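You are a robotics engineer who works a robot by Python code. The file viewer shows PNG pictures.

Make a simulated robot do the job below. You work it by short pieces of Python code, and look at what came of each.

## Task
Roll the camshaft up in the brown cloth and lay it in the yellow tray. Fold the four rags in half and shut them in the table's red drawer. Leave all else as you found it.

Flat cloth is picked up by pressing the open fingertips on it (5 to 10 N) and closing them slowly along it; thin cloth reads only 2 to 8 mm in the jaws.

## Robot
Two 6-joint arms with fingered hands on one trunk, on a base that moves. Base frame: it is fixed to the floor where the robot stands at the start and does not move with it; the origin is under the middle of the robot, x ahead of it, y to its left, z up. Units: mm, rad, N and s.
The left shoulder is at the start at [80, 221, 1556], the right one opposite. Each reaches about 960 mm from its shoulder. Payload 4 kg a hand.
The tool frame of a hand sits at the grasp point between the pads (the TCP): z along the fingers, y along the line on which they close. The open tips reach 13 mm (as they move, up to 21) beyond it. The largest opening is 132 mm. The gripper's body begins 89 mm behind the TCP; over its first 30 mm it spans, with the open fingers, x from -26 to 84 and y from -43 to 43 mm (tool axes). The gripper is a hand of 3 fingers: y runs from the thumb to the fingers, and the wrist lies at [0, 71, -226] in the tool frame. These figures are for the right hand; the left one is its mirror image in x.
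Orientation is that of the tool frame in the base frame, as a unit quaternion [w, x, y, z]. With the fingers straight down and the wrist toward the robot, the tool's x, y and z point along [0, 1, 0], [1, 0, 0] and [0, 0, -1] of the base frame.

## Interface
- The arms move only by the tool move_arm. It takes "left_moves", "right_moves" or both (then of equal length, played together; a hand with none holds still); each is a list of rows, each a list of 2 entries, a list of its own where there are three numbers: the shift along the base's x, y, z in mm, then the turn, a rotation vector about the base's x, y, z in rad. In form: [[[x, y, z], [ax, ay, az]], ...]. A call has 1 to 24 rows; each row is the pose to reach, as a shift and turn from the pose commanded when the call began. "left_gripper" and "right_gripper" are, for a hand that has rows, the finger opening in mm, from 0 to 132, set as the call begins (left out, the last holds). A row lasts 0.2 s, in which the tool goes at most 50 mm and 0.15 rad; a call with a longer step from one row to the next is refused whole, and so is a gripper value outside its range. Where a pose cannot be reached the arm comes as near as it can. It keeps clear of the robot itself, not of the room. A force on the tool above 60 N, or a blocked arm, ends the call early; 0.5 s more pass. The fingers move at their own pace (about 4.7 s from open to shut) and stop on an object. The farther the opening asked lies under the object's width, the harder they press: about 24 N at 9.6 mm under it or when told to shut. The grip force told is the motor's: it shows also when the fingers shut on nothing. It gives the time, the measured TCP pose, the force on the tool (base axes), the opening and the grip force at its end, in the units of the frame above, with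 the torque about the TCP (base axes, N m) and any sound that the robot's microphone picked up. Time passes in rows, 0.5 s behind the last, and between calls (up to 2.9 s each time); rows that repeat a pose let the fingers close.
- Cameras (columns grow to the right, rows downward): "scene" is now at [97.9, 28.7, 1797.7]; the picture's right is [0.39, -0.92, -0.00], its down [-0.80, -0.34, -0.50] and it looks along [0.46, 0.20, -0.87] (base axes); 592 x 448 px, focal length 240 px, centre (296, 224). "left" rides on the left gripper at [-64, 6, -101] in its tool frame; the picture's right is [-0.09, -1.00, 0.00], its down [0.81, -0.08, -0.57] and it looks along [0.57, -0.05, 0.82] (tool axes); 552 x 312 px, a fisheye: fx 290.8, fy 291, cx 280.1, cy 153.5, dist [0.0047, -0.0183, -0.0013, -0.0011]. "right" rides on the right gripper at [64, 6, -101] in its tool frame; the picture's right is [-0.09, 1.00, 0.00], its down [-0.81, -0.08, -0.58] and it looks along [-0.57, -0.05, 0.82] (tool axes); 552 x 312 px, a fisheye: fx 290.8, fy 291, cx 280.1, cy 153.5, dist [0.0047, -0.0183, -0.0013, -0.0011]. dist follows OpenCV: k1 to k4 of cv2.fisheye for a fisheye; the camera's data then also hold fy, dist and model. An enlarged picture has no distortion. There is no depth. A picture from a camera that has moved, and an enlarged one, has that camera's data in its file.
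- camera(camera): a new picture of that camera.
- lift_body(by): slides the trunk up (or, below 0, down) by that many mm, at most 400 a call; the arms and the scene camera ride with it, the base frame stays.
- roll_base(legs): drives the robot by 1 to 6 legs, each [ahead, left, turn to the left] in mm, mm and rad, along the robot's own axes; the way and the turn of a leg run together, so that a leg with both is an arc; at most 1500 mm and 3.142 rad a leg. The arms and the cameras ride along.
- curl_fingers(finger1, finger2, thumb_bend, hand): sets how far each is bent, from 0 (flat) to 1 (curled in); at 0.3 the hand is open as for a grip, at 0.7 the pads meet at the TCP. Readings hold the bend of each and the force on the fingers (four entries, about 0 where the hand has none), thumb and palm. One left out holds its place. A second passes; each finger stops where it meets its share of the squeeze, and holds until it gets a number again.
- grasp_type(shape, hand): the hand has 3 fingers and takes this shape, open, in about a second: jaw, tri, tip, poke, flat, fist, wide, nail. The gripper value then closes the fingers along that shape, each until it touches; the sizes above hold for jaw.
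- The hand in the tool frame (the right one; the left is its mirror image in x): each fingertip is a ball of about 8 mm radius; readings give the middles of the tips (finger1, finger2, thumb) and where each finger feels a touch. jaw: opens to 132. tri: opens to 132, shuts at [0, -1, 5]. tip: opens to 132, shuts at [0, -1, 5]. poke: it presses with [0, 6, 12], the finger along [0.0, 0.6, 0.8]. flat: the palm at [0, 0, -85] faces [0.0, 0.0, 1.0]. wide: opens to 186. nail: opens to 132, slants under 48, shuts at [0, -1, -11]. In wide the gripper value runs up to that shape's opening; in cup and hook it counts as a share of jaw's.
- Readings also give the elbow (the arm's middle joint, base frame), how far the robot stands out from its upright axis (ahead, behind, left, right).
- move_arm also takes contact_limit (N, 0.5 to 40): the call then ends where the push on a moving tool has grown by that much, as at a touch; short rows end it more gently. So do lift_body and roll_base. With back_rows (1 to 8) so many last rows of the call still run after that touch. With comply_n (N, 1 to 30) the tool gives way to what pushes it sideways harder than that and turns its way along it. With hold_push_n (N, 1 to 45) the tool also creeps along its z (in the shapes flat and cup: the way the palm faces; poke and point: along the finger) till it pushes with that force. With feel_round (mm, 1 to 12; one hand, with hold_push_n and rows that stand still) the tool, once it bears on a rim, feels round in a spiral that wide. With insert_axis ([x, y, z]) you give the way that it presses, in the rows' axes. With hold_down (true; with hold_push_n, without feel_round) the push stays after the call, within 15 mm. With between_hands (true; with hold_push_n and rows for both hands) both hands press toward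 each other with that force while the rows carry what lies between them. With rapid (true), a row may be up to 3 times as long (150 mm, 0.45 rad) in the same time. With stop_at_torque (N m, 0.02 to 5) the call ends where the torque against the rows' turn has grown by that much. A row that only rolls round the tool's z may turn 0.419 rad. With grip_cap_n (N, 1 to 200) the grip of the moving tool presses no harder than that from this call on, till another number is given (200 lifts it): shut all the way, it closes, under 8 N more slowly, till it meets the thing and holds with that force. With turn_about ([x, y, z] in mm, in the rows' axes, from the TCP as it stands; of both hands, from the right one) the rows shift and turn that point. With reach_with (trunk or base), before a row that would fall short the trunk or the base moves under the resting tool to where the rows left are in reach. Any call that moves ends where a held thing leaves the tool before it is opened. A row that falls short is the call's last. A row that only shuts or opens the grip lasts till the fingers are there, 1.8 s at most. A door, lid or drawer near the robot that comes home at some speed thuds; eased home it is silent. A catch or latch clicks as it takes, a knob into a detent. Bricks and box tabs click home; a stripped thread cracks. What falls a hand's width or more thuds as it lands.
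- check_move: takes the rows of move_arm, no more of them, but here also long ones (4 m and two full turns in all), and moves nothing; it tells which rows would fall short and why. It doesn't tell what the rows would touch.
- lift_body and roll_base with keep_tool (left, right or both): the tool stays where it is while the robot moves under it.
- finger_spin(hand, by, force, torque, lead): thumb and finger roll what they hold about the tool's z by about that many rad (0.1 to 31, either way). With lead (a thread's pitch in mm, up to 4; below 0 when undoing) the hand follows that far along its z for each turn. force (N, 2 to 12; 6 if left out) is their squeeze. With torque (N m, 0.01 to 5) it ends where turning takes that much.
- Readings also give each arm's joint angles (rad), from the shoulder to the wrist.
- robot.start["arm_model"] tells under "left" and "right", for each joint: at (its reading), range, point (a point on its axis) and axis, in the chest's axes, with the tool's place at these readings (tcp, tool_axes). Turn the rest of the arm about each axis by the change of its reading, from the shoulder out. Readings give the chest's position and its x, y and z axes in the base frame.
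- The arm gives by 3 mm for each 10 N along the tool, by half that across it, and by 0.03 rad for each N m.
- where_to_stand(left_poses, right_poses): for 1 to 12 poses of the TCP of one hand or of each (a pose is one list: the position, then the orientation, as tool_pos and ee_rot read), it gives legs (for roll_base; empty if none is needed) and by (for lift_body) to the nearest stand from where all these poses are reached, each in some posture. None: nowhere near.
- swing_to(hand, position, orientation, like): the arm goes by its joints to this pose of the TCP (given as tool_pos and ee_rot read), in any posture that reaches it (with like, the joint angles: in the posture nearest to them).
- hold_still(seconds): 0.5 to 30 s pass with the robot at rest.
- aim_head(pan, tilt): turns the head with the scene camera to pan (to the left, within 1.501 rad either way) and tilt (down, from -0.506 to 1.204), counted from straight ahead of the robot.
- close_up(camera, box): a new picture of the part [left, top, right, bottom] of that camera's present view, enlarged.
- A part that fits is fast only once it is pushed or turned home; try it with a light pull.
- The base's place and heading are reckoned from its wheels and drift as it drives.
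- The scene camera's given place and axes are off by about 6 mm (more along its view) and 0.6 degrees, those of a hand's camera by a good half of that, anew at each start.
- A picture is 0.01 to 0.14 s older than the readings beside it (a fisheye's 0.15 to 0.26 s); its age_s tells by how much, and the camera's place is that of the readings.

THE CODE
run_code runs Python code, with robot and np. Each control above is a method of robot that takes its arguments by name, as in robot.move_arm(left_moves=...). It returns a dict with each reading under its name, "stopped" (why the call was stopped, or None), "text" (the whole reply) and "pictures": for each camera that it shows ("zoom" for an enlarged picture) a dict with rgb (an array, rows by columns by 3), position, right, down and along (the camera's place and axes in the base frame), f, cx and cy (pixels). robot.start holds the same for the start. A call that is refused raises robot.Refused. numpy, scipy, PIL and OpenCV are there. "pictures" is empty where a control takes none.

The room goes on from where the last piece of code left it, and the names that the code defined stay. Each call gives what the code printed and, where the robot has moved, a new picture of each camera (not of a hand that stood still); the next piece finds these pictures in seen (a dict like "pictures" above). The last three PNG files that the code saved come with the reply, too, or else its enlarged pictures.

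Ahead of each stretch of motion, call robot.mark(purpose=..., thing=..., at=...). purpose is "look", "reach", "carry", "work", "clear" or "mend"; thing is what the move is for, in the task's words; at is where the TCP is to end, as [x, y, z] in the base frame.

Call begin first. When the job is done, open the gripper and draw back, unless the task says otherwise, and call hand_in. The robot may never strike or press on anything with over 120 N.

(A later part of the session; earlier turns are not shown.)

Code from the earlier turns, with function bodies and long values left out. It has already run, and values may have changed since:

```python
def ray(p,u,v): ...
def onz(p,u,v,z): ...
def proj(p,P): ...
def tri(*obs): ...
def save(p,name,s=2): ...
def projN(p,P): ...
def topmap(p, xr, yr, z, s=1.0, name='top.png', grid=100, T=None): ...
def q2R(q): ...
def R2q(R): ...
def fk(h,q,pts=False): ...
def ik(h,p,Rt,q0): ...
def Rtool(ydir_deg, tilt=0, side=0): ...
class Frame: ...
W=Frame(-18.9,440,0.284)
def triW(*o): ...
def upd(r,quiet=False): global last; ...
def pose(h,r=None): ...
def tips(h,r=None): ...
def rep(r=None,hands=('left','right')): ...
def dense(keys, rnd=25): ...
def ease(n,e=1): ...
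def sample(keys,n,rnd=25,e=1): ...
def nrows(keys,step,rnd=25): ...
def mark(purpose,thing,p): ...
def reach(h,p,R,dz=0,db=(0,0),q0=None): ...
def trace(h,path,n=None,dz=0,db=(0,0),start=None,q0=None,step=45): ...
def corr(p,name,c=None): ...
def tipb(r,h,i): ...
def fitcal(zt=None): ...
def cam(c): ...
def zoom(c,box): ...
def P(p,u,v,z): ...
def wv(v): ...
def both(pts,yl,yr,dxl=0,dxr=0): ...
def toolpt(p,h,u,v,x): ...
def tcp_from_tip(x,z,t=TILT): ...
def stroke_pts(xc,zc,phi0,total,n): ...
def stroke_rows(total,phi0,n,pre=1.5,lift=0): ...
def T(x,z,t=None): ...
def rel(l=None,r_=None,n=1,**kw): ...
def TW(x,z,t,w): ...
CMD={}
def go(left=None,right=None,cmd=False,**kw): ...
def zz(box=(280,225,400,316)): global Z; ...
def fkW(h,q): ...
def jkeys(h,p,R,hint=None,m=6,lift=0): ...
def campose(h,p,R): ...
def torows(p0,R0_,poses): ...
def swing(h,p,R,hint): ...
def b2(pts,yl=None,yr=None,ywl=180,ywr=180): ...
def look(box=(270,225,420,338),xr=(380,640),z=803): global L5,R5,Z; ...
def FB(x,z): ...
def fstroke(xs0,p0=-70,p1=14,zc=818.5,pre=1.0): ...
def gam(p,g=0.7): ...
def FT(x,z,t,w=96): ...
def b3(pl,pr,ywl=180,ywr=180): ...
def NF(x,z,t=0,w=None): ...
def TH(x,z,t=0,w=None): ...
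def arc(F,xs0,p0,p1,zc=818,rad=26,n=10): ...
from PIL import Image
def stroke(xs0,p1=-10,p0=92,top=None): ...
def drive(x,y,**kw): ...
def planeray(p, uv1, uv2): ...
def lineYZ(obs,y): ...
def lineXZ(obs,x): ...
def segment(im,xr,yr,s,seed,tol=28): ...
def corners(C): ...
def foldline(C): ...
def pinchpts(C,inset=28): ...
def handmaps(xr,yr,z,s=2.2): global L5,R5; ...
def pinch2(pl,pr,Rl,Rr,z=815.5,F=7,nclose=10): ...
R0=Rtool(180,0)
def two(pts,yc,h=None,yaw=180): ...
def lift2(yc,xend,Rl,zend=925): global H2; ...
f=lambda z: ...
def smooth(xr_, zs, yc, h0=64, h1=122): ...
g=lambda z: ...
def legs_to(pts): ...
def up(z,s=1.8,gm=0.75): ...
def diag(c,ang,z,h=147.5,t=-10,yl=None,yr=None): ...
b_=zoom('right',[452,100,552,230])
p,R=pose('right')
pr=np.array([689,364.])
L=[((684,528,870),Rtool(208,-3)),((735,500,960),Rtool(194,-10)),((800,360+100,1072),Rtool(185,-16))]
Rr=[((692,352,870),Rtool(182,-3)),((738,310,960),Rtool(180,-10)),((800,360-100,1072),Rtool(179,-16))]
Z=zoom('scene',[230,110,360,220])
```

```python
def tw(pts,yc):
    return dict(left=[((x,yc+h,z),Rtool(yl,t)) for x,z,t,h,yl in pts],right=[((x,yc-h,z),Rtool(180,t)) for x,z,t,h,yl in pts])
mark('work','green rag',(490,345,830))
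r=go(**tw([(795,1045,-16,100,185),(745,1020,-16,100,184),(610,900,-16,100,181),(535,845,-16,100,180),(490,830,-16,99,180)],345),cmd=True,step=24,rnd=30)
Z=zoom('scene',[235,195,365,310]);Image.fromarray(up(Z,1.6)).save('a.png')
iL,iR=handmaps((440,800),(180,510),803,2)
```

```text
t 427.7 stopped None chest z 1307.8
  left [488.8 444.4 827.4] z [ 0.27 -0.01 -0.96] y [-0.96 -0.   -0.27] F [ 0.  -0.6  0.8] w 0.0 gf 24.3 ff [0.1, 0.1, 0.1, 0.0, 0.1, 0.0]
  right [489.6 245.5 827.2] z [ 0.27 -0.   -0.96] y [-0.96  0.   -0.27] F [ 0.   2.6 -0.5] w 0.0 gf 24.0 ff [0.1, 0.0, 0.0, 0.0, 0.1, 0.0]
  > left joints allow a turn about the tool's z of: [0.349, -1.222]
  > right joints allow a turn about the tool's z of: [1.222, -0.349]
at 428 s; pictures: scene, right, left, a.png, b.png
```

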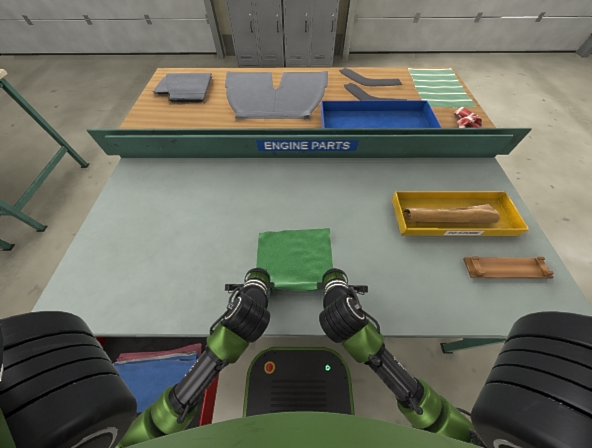

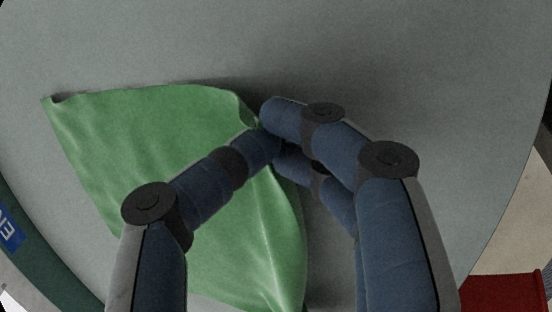

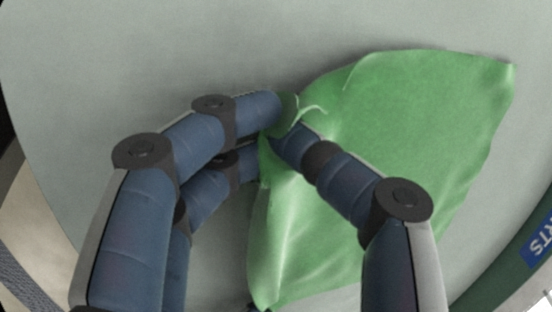

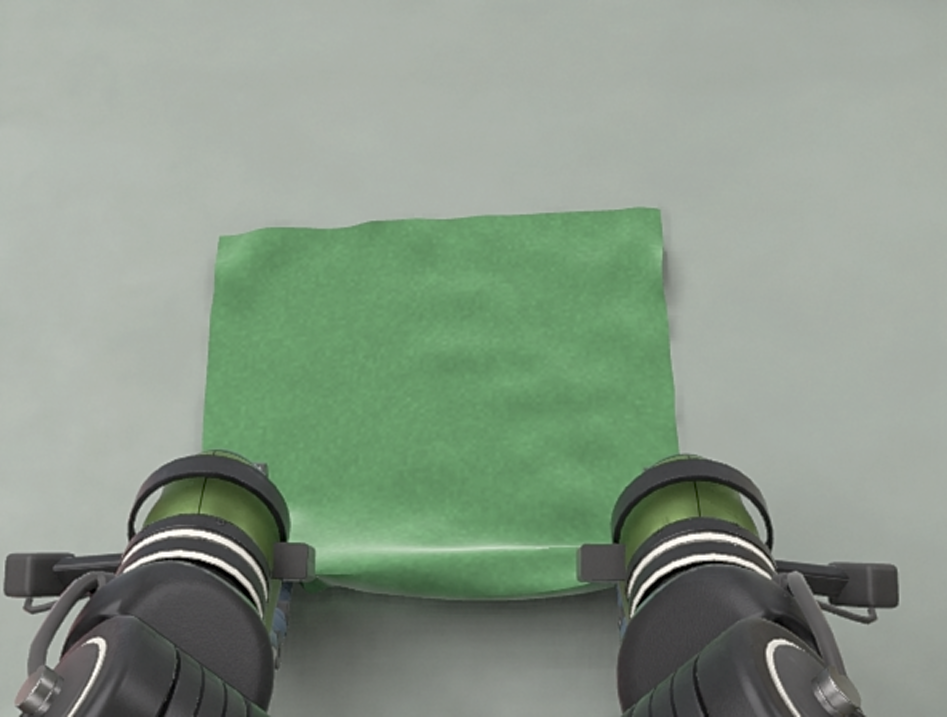

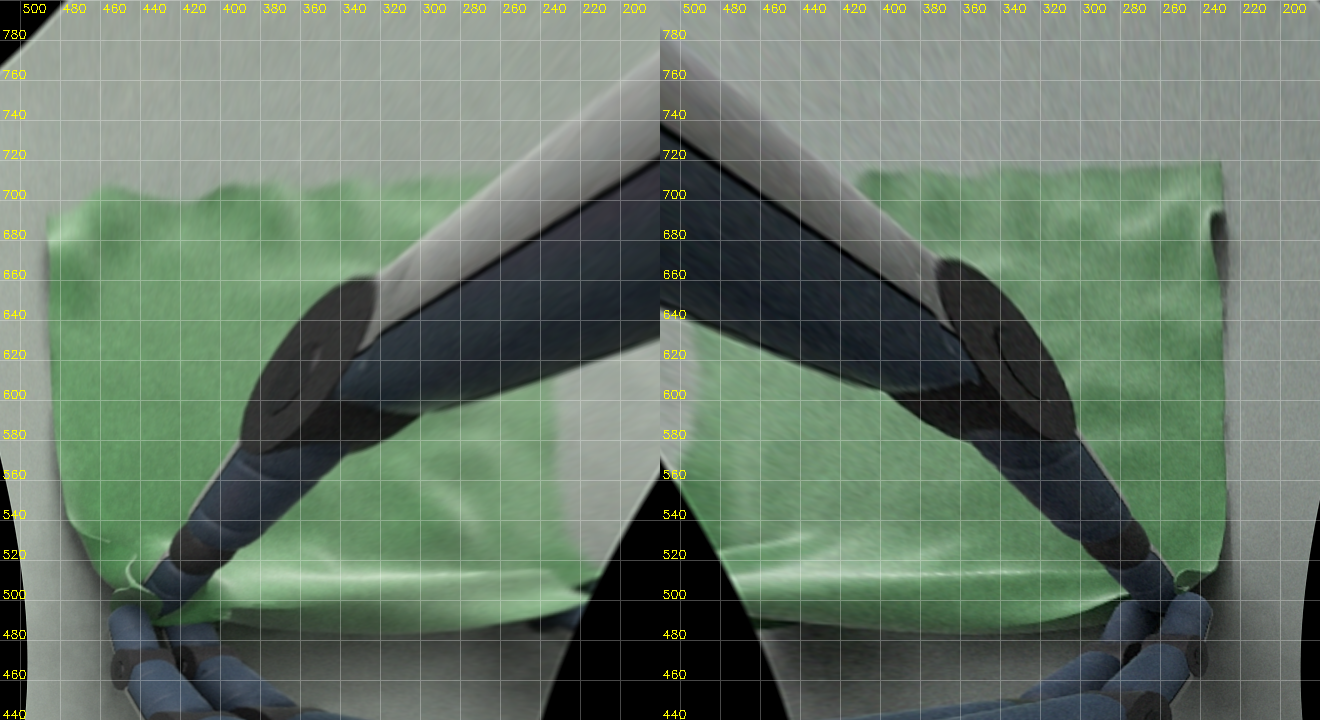

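```python
mark('clear','green rag',(590,350,875))
r=go(**tw([(468,832,-14,99,180)],345),cmd=True,n=6,lg=40,rg=40,e=0,quiet=True)
r=go(**tw([(462,850,-10,101,180),(480,885,-4,105,181),(590,880,0,108,182)],352),cmd=True,step=26,rnd=25,lg=44,rg=44)
Z=zoom('scene',[235,205,365,315]);xr,yr=(420,780),(180,530)
im=topmap(Z,xr,yr,802,2.4,'a.png',T=W.b,grid=20)
iL,iR=handmaps(xr,yr,802,2)
```

```text
t 431.6 stopped None chest z 1307.8
  left [589.  460.7 877.9] z [-0.   -0.01 -1.  ] y [-1.   -0.04  0.  ] F [-0.7  0.5  0.9] w 44.4 gf 0.0 ff [0.0, 0.0, 0.1, 0.0, 0.0, 0.1]
  right [590.2 243.1 877.1] z [ 0.   -0.01 -1.  ] y [-1. -0. -0.] F [-0.5  0.2  0.2] w 43.1 gf 0.0 ff [0.0, 0.0, 0.1, 0.1, 0.0, 0.0]
  > left joints allow a turn about the tool's z of: [0.0, -1.047]
  > right joints allow a turn about the tool's z of: [0.873, -0.175]
at 432 s; pictures: scene, right, left, a.png, b.png
```

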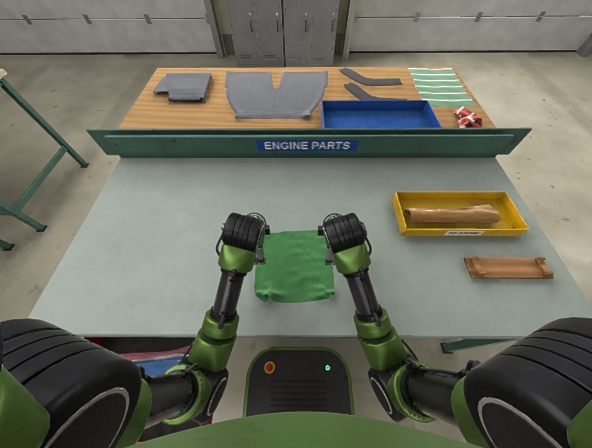

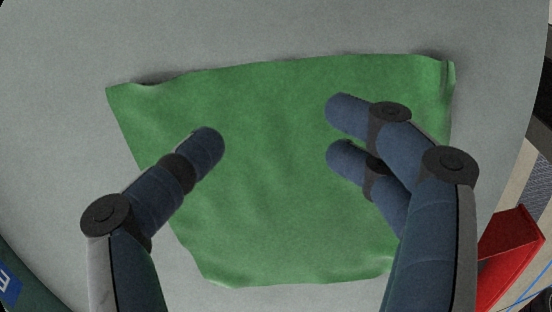

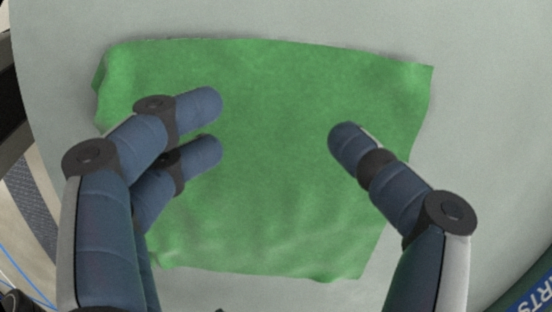

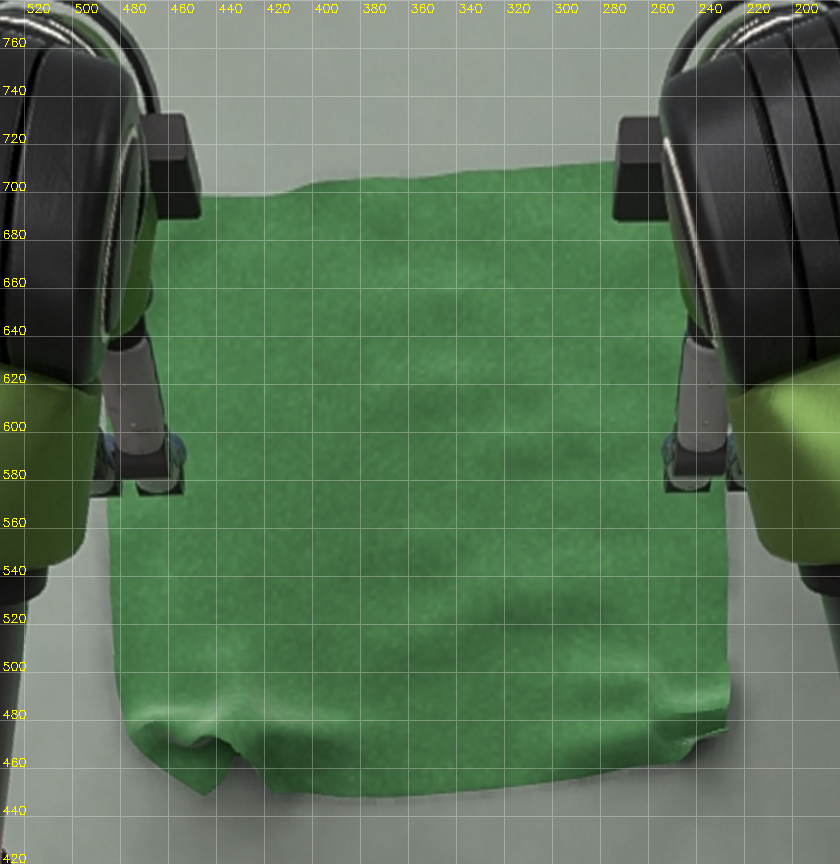

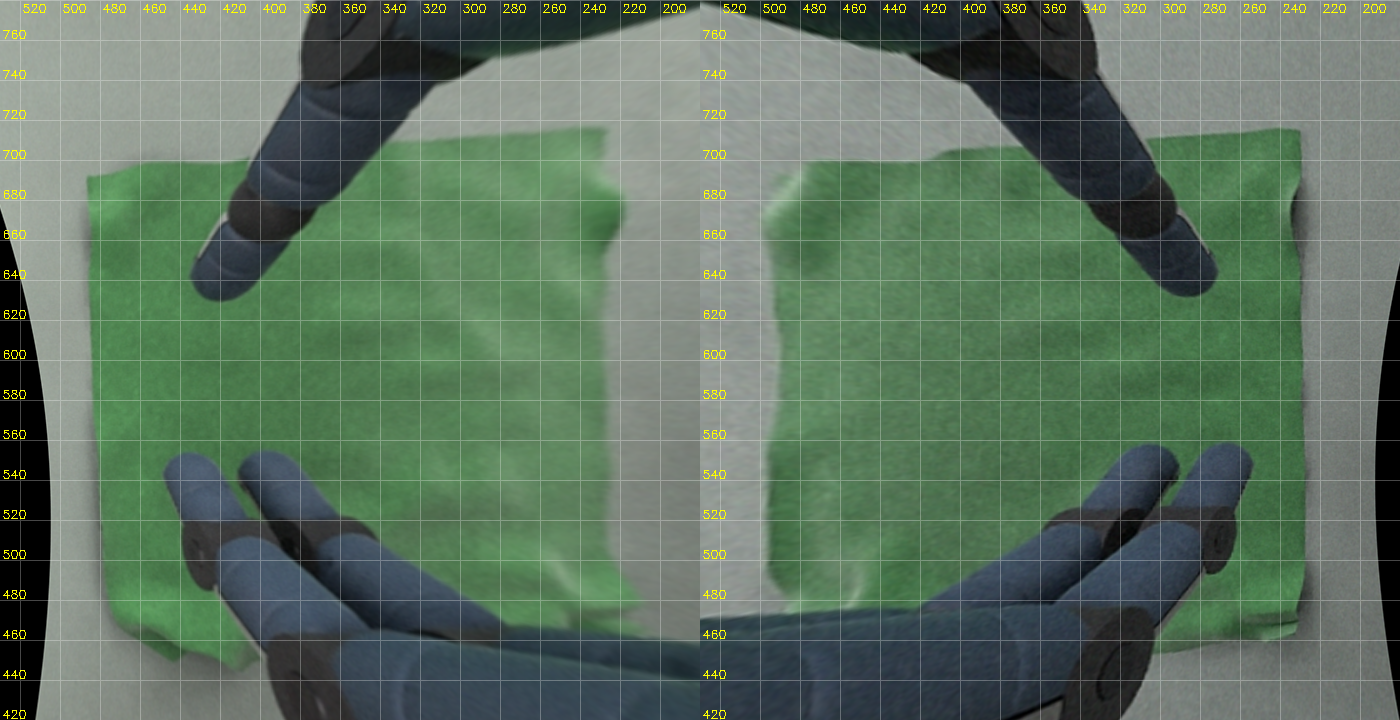

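```python
Z1=zoom('scene',[248,278,286,308]);Z2=zoom('scene',[305,278,343,308])
a_=zoom('left',[70,20,170,120]);b_=zoom('right',[390,30,480,120])
Image.fromarray(np.concatenate([up(Z1,1.1,0.8),up(Z2,1.1,0.8)],1)).save('a.png')
Image.fromarray(np.concatenate([np.rot90(up(a_,1.2,0.9),1),np.rot90(up(b_,1.2,0.7),-1)],1)).save('b.png')
```

```text
at 432 s; pictures: a.png, b.png
```

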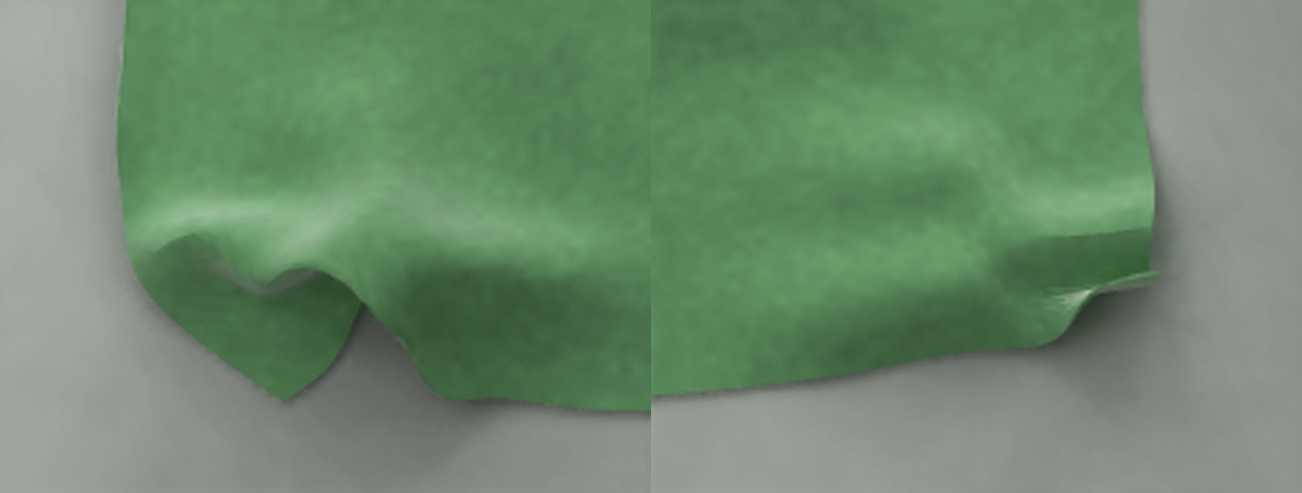

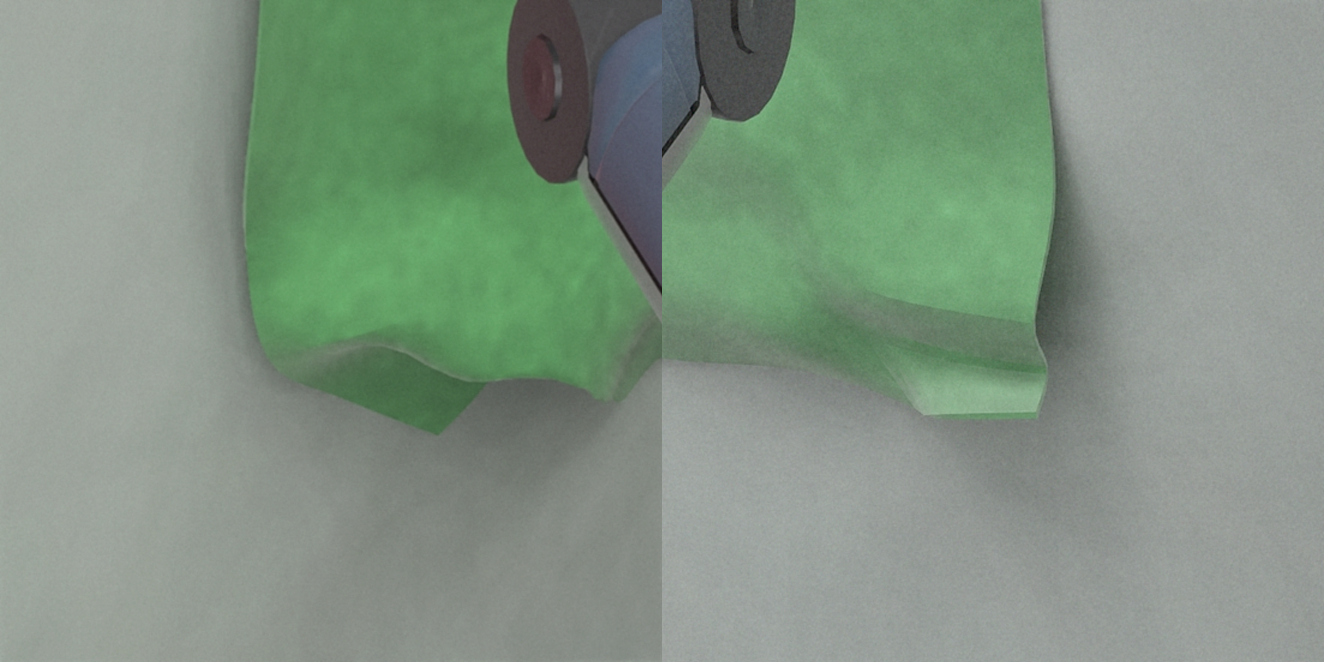

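```python
upd(robot.hold_still(seconds=3),True)
Z3=zoom('scene',[248,278,286,308]);Z4=zoom('scene',[305,278,343,308])
Image.fromarray(np.concatenate([np.concatenate([up(Z1,0.9,0.8),up(Z2,0.9,0.8)],1),np.concatenate([up(Z3,0.9,0.8),up(Z4,0.9,0.8)],1)],0)).save('a.png')
```

```text
at 435 s; pictures: scene, a.png
```

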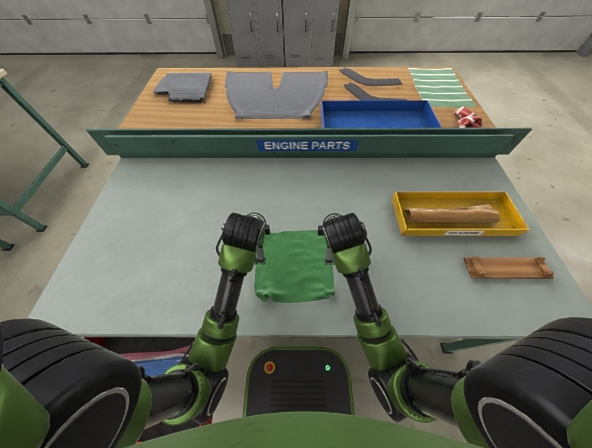

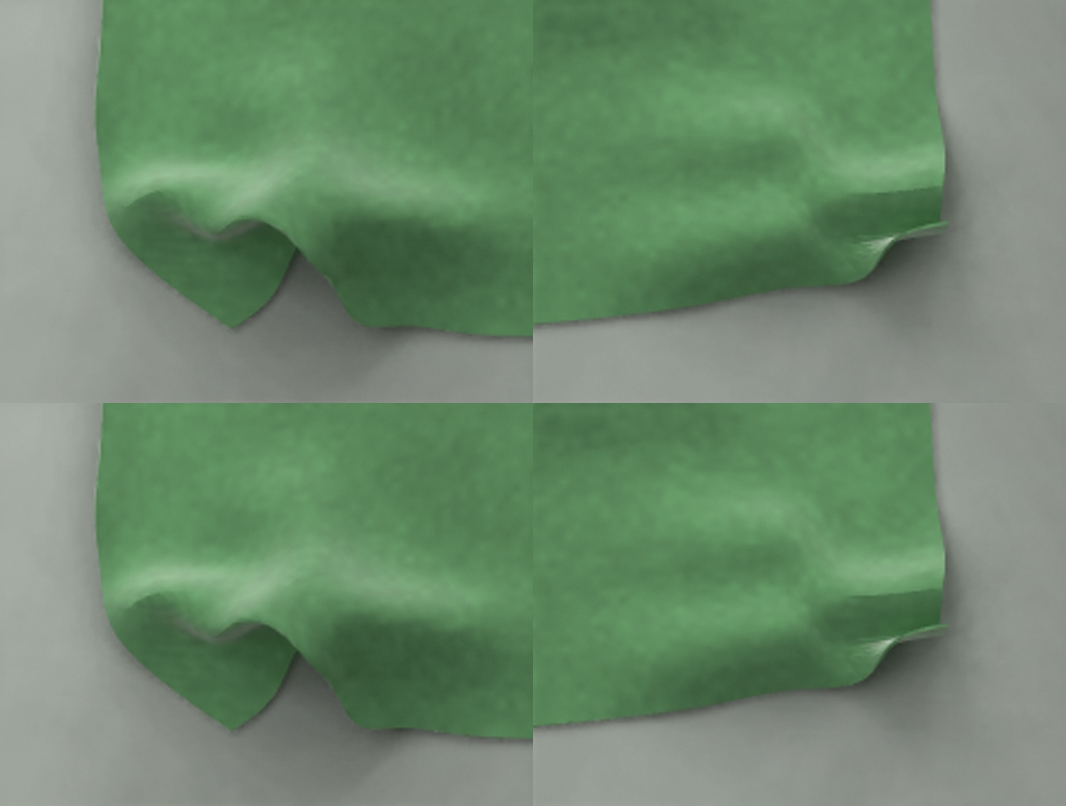

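```python
WO=44
def lf(x,y,z,t=-14):
    X,Zz,_=NF(x,z,t);return ((X,y+12,Zz),Rtool(182,t))
mark('work','green rag',(472,487,821))
r=go(left=[lf(470,449,860,-10),lf(455,447,830),lf(455.5,447,810.3)],right=[((545,310,860),R0),((535,318,835),R0),((535,318,814),R0)],cmd=True,step=16,rnd=12)
print(tips('left'))
a_=zoom('left',[130,30,330,190]);Image.fromarray(up(a_,1.4,0.9)).save('a.png')
```

```text
t 437.3 stopped None chest z 1308.1
  left [481.9 459.7 821.3] z [ 0.24  0.   -0.97] y [-0.97 -0.04 -0.24] F [-0.4  0.3  2.8] w 44.4 gf 0.1 ff [0.1, 0.1, 0.0, 0.1, 0.1, 0.0]
  right [535.  318.1 815.7] z [ 0.01 -0.   -1.  ] y [-1.   -0.   -0.01] F [-0.2 -1.4 11. ] w 43.8 gf 0.0 ff [0.1, 0.1, 0.0, 0.0, 0.0, 0.0]
  > left joints allow a turn about the tool's z of: [0.349, -1.222]
  > right joints allow a turn about the tool's z of: [0.873, -0.349]
[[454.115 470.454 809.731]
 [455.022 446.869 809.457]
 [513.781 460.735 824.744]]
at 437 s; pictures: scene, right, left, a.png
```

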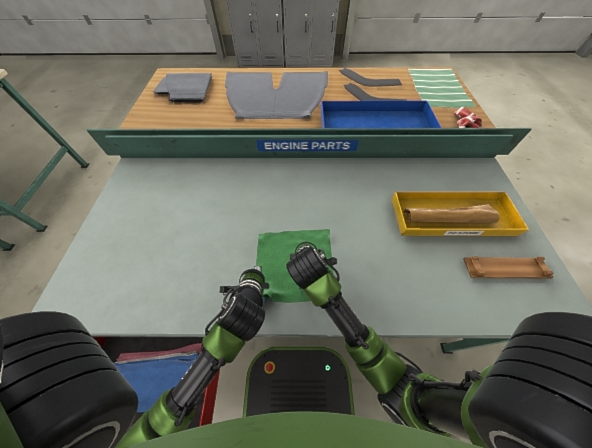

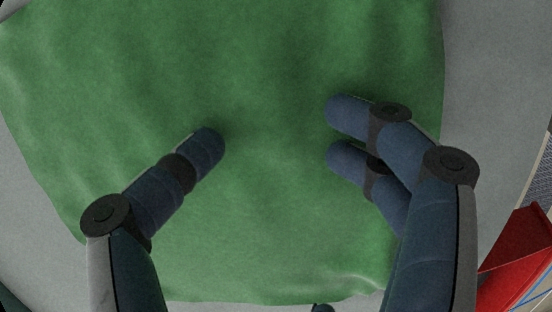

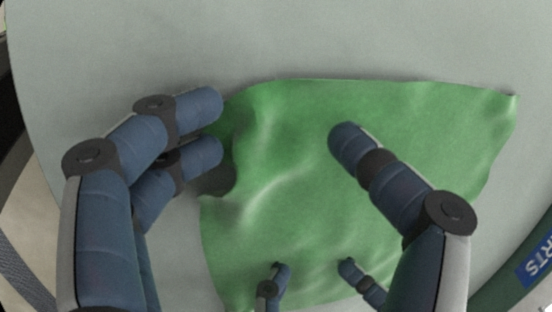

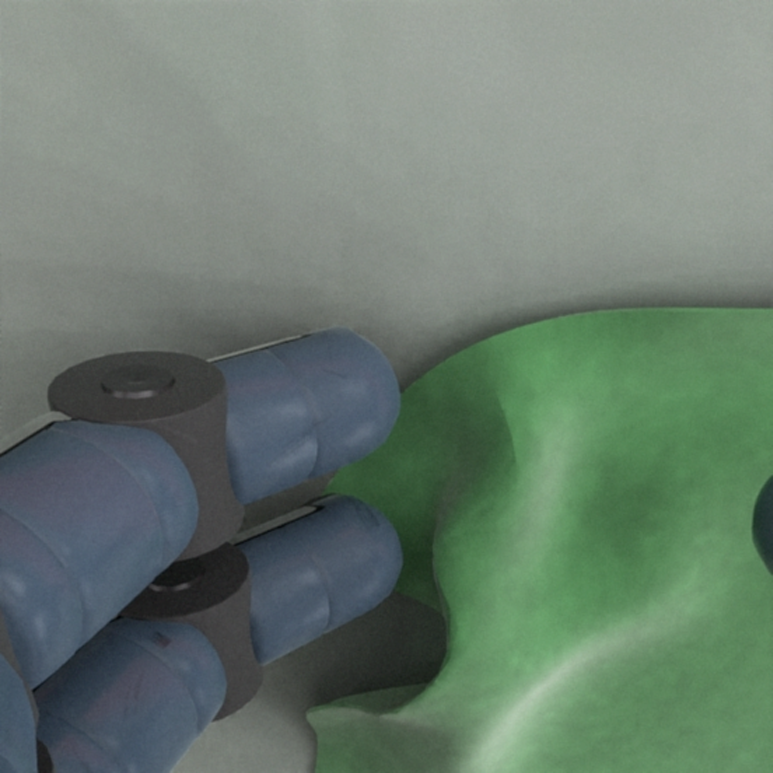

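```python
r=go(left=[lf(449,463,809.8),lf(439,477,809.8)],cmd=True,n=6,rnd=5)
a_=zoom('left',[130,30,330,190]);Image.fromarray(up(a_,1.4,0.9)).save('a.png')
iL,iR=handmaps((400,600),(340,530),802,3)
```

```text
t 439.1 stopped None chest z 1307.8
  left [465.8 489.1 821.3] z [ 0.24  0.   -0.97] y [-0.97 -0.04 -0.24] F [1.  0.1 5. ] w 43.6 gf 0.0 ff [0.6, 0.0, 0.0, 0.1, 0.0, 0.0]
  right [535.2 318.2 816.1] z [ 0.01 -0.   -1.  ] y [-1.   -0.   -0.01] F [-0.1 -2.  12.6] w 42.7 gf 0.0 ff [0.0, 0.0, 0.0, 0.0, 0.0, 0.0]
  > left joints allow a turn about the tool's z of: [0.175, -1.396]
at 439 s; pictures: scene, left, a.png, b.png
```

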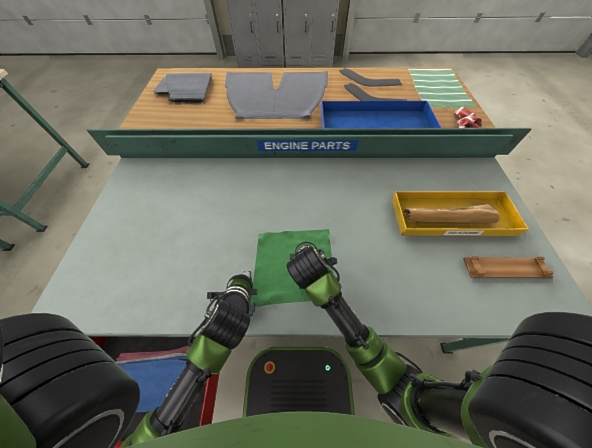

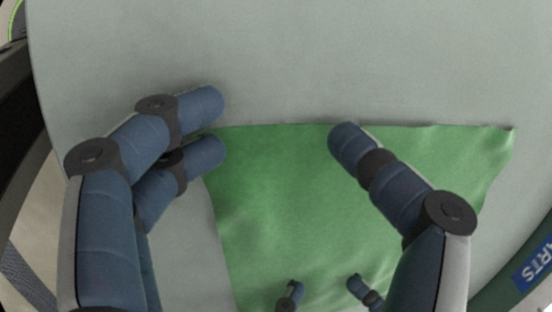

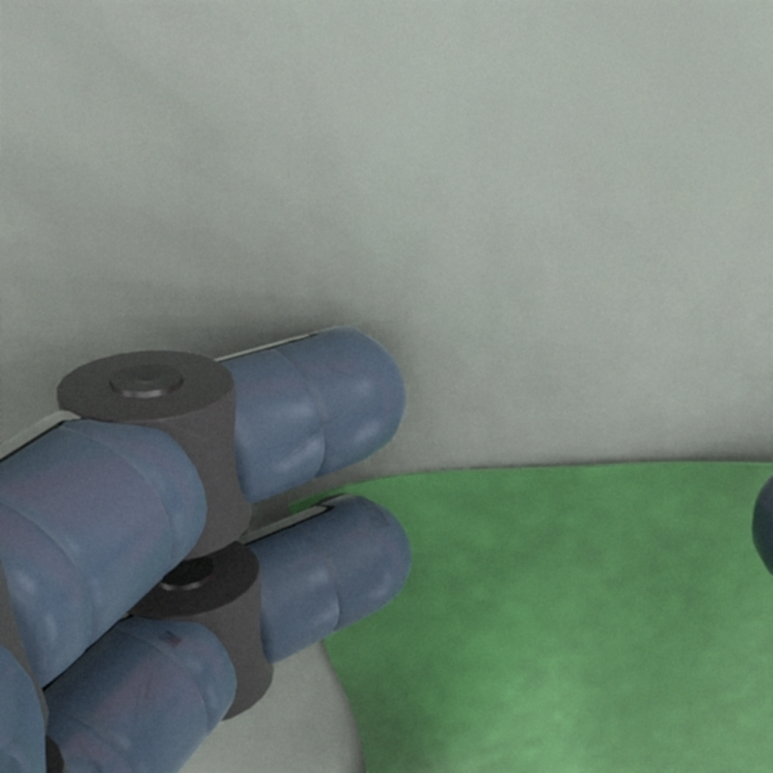

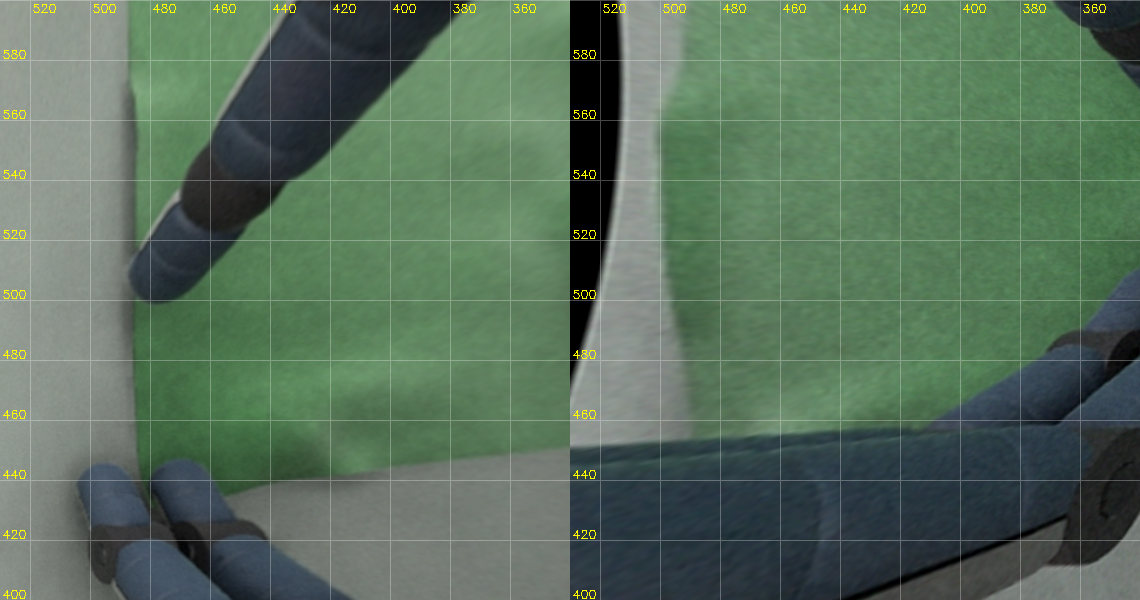

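```python
mark('reach','green rag',(571,357,815))
Rl_=Rtool(185.5);Rr_=Rtool(184.5)
pL=CMD['left'][0]
r=go(left=[(pL+[0,0,22],Rtool(182,-13)),((520,470,862),Rtool(184,-5)),((561,457,855),Rl_)],right=[((535,318,838),R0),((560,285,862),Rtool(182)),((580,256,855),Rr_)],cmd=True,step=22,rnd=15)
Z=zoom('scene',[235,205,365,315]);xr,yr=(400,760),(180,530)
im=topmap(Z,xr,yr,802,2.4,'a.png',T=W.b,grid=20)
iL,iR=handmaps(xr,yr,802,2)
```

```text
t 441.1 stopped None chest z 1307.8
  left [560.2 457.5 852.9] z [-0.  0. -1.] y [-1.  -0.1  0. ] F [-0.6  0.6  0.7] w 44.0 gf 0.0 ff [0.0, 0.0, 0.1, 0.1, 0.1, 0.0]
  right [580.9 255.8 852.2] z [ 0. -0. -1.] y [-1.   -0.08 -0.  ] F [-0.3  0.2  0.4] w 43.8 gf 0.0 ff [0.0, 0.1, 0.1, 0.0, 0.1, 0.0]
  > left joints allow a turn about the tool's z of: [0.175, -1.047]
  > right joints allow a turn about the tool's z of: [1.047, -0.175]
at 441 s; pictures: scene, right, left, a.png, b.png
```

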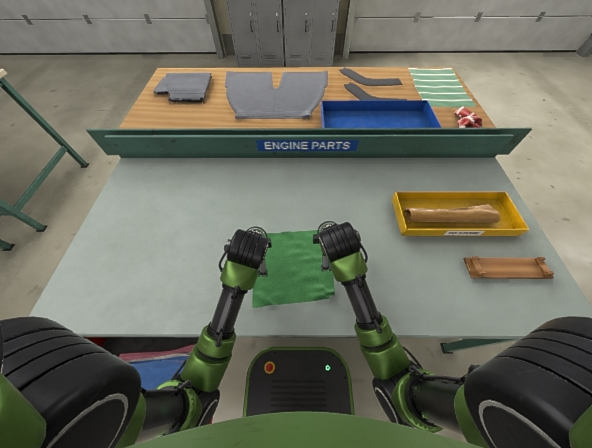

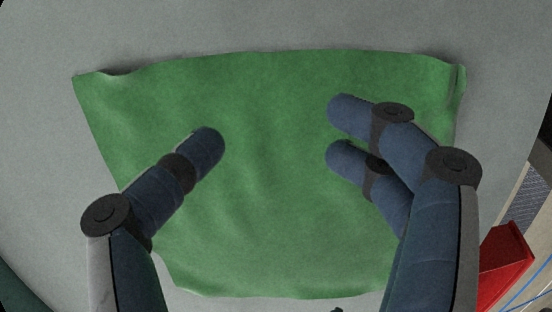

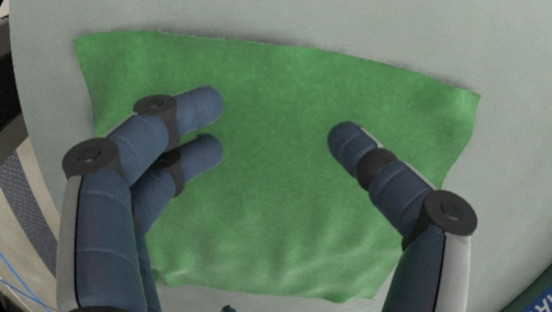

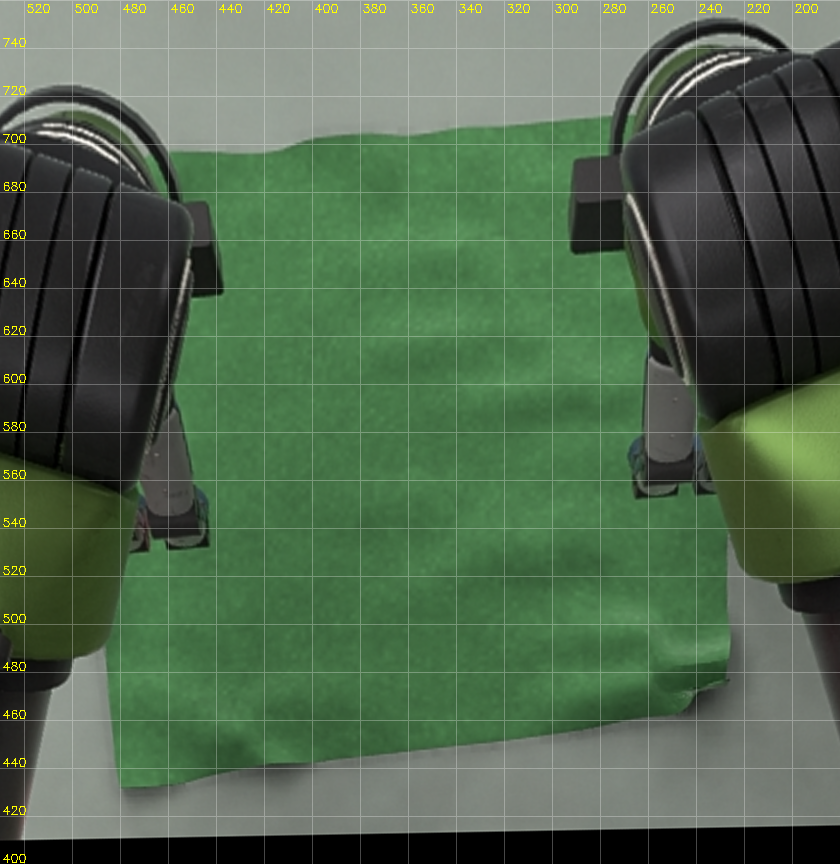

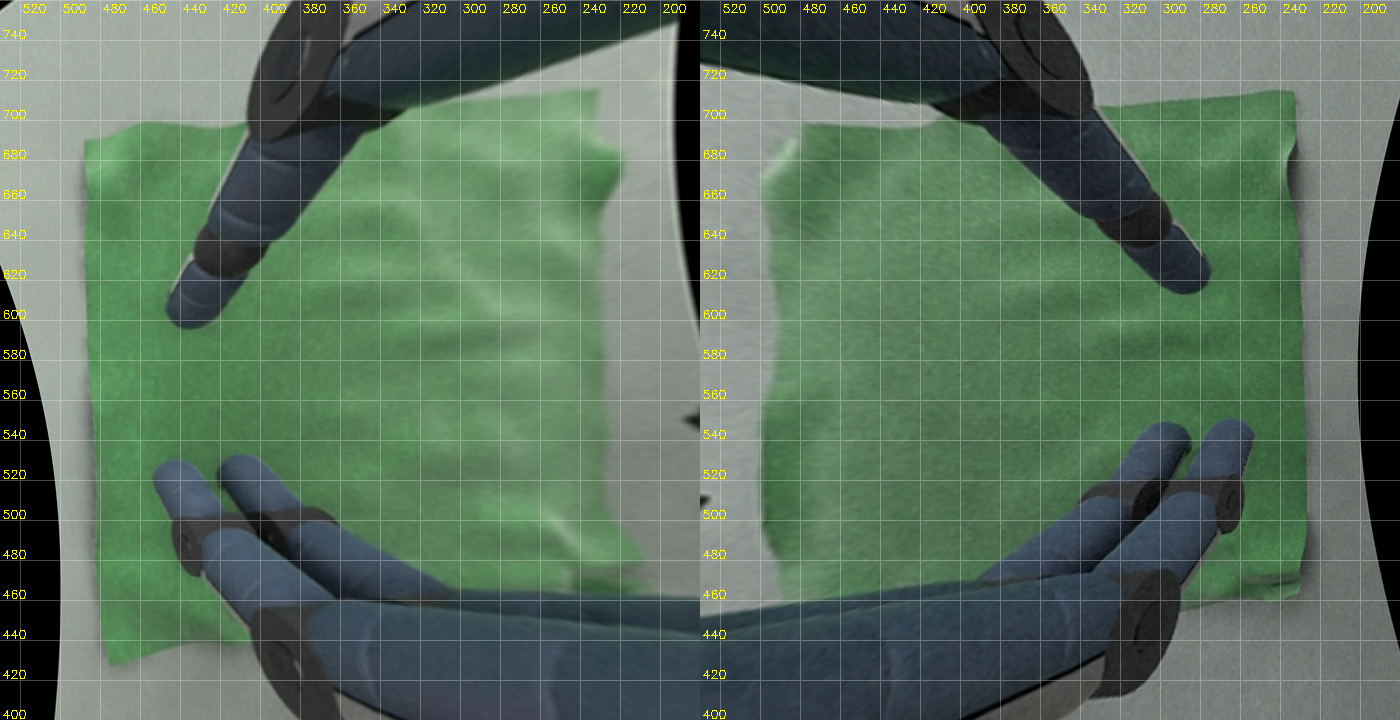

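```python
pl=np.array([561.5,457.5]);pr=np.array([583,256.5]);Rl_=Rtool(186);Rr_=Rtool(185.5)
mark('work','green rag',(572,357,815))
r=pinch2(pl,pr,Rl_,Rr_,nclose=8)
iL,iR=handmaps(xr,yr,802,2)
```

```text
t 443.9 stopped None chest z 1307.8
  left [561.  458.1 814.7] z [-0.   -0.01 -1.  ] y [-0.99 -0.11  0.  ] F [-0.8  1.4  7.8] w 44.4 gf 0.0 ff [0.0, 0.1, 0.1, 0.0, 0.0, 0.1]
  right [583.5 256.2 816.2] z [ 0. -0. -1.] y [-1.  -0.1 -0. ] F [-0.7 -0.7  6.9] w 42.9 gf 0.0 ff [0.0, 0.0, 0.1, 0.0, 0.0, 0.0]
  > left joints allow a turn about the tool's z of: [0.175, -1.047]
  > right joints allow a turn about the tool's z of: [1.222, -0.175]
t 448.2 stopped None chest z 1307.8
  left [561.  457.6 814.3] z [-0.   -0.01 -1.  ] y [-0.99 -0.11  0.  ] F [-0.7 -0.3  6.9] w 0.0 gf 24.5 ff [0.0, 0.0, 0.0, 0.0, 0.0, 0.0]
  right [583.7 256.3 816.2] z [ 0.  0. -1.] y [-1.  -0.1 -0. ] F [0.  0.4 6.4] w 0.0 gf 24.0 ff [0.1, 0.0, 0.1, 0.0, 0.0, 0.0]
  > left joints allow a turn about the tool's z of: [0.175, -1.047]
  > right joints allow a turn about the tool's z of: [1.222, -0.175]
at 448 s; pictures: scene, right, left, b.png
```

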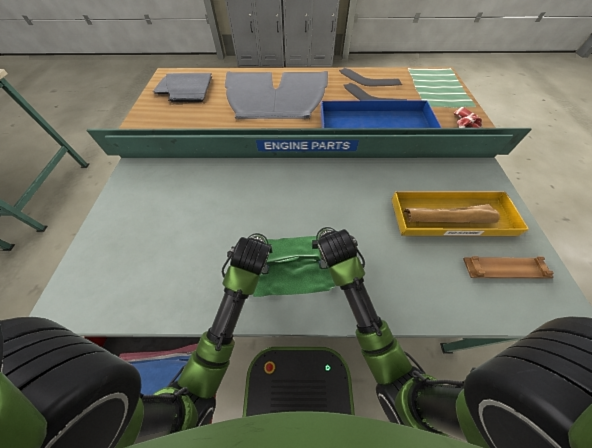

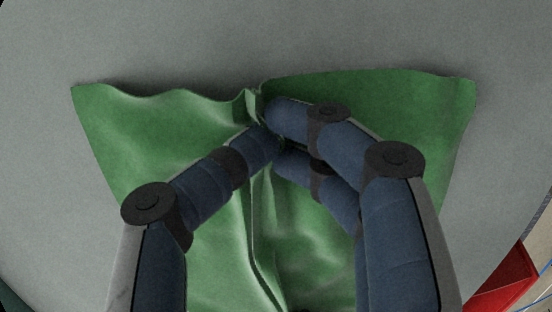

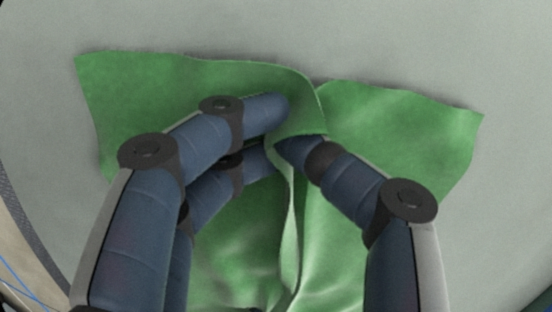

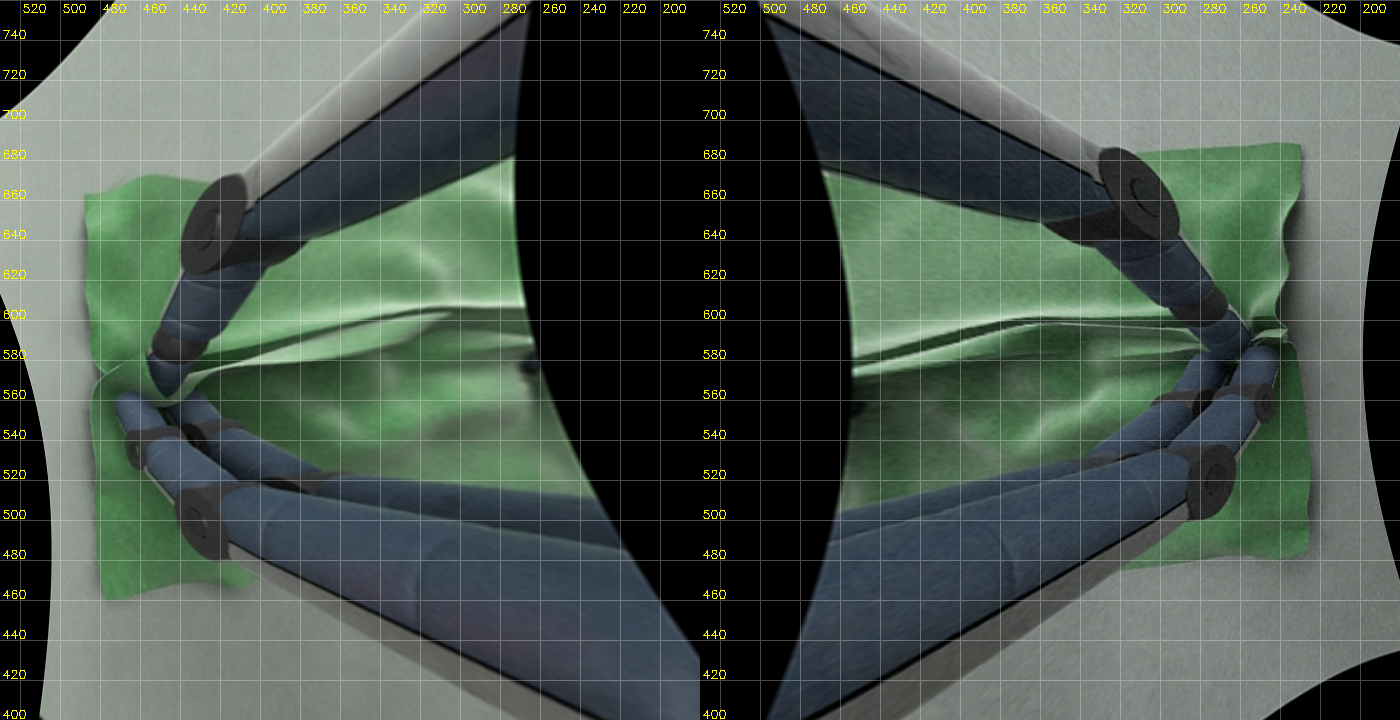

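```python
mark('carry','green rag',(268,792,700))
pL,pR=pose('left')[0],pose('right')[0];H2=np.linalg.norm((pL-pR)[:2])/2+1.5;print(H2)
yc=335
L=[((pL[0],pL[1],860),Rl_),((pL[0]+2,pL[1]-4,930),Rtool(184)),((562,yc+H2,958),Rtool(181))]
Rr=[((pR[0],pR[1],860),Rr_),((pR[0]-6,pR[1]-7,930),Rtool(183)),((566,yc-H2,958),Rtool(181))]
go(left=L,right=Rr,cmd=True,step=22,rnd=30)
Z=zoom('scene',[245,205,355,290]);Image.fromarray(up(Z,1.6)).save('a.png')
a_=zoom('left',[190,10,390,210]);b_=zoom('right',[170,10,370,210])
Image.fromarray(np.concatenate([up(a_,1.2,0.9),up(b_,1.2,0.7)],1)).save('b.png')
```

```text
102.80011105620763
t 450.4 stopped None chest z 1307.7
  left [561.6 438.3 955. ] z [-0.01  0.01 -1.  ] y [-1.   -0.02  0.01] F [-0.2 -0.1  0.2] w 0.0 gf 24.0 ff [0.0, 0.0, 0.0, 0.0, 0.0, 0.0]
  right [566.  231.7 955.5] z [ 0. -0. -1.] y [-1.   -0.02 -0.  ] F [ 0.3  1.4 -0.3] w 0.0 gf 23.4 ff [0.1, 0.0, 0.0, 0.1, 0.0, 0.0]
  > left joints allow a turn about the tool's z of: [0.175, -0.524]
  > right joints allow a turn about the tool's z of: [0.524, 0.0]
at 452 s; pictures: scene, right, left, a.png, b.png
```

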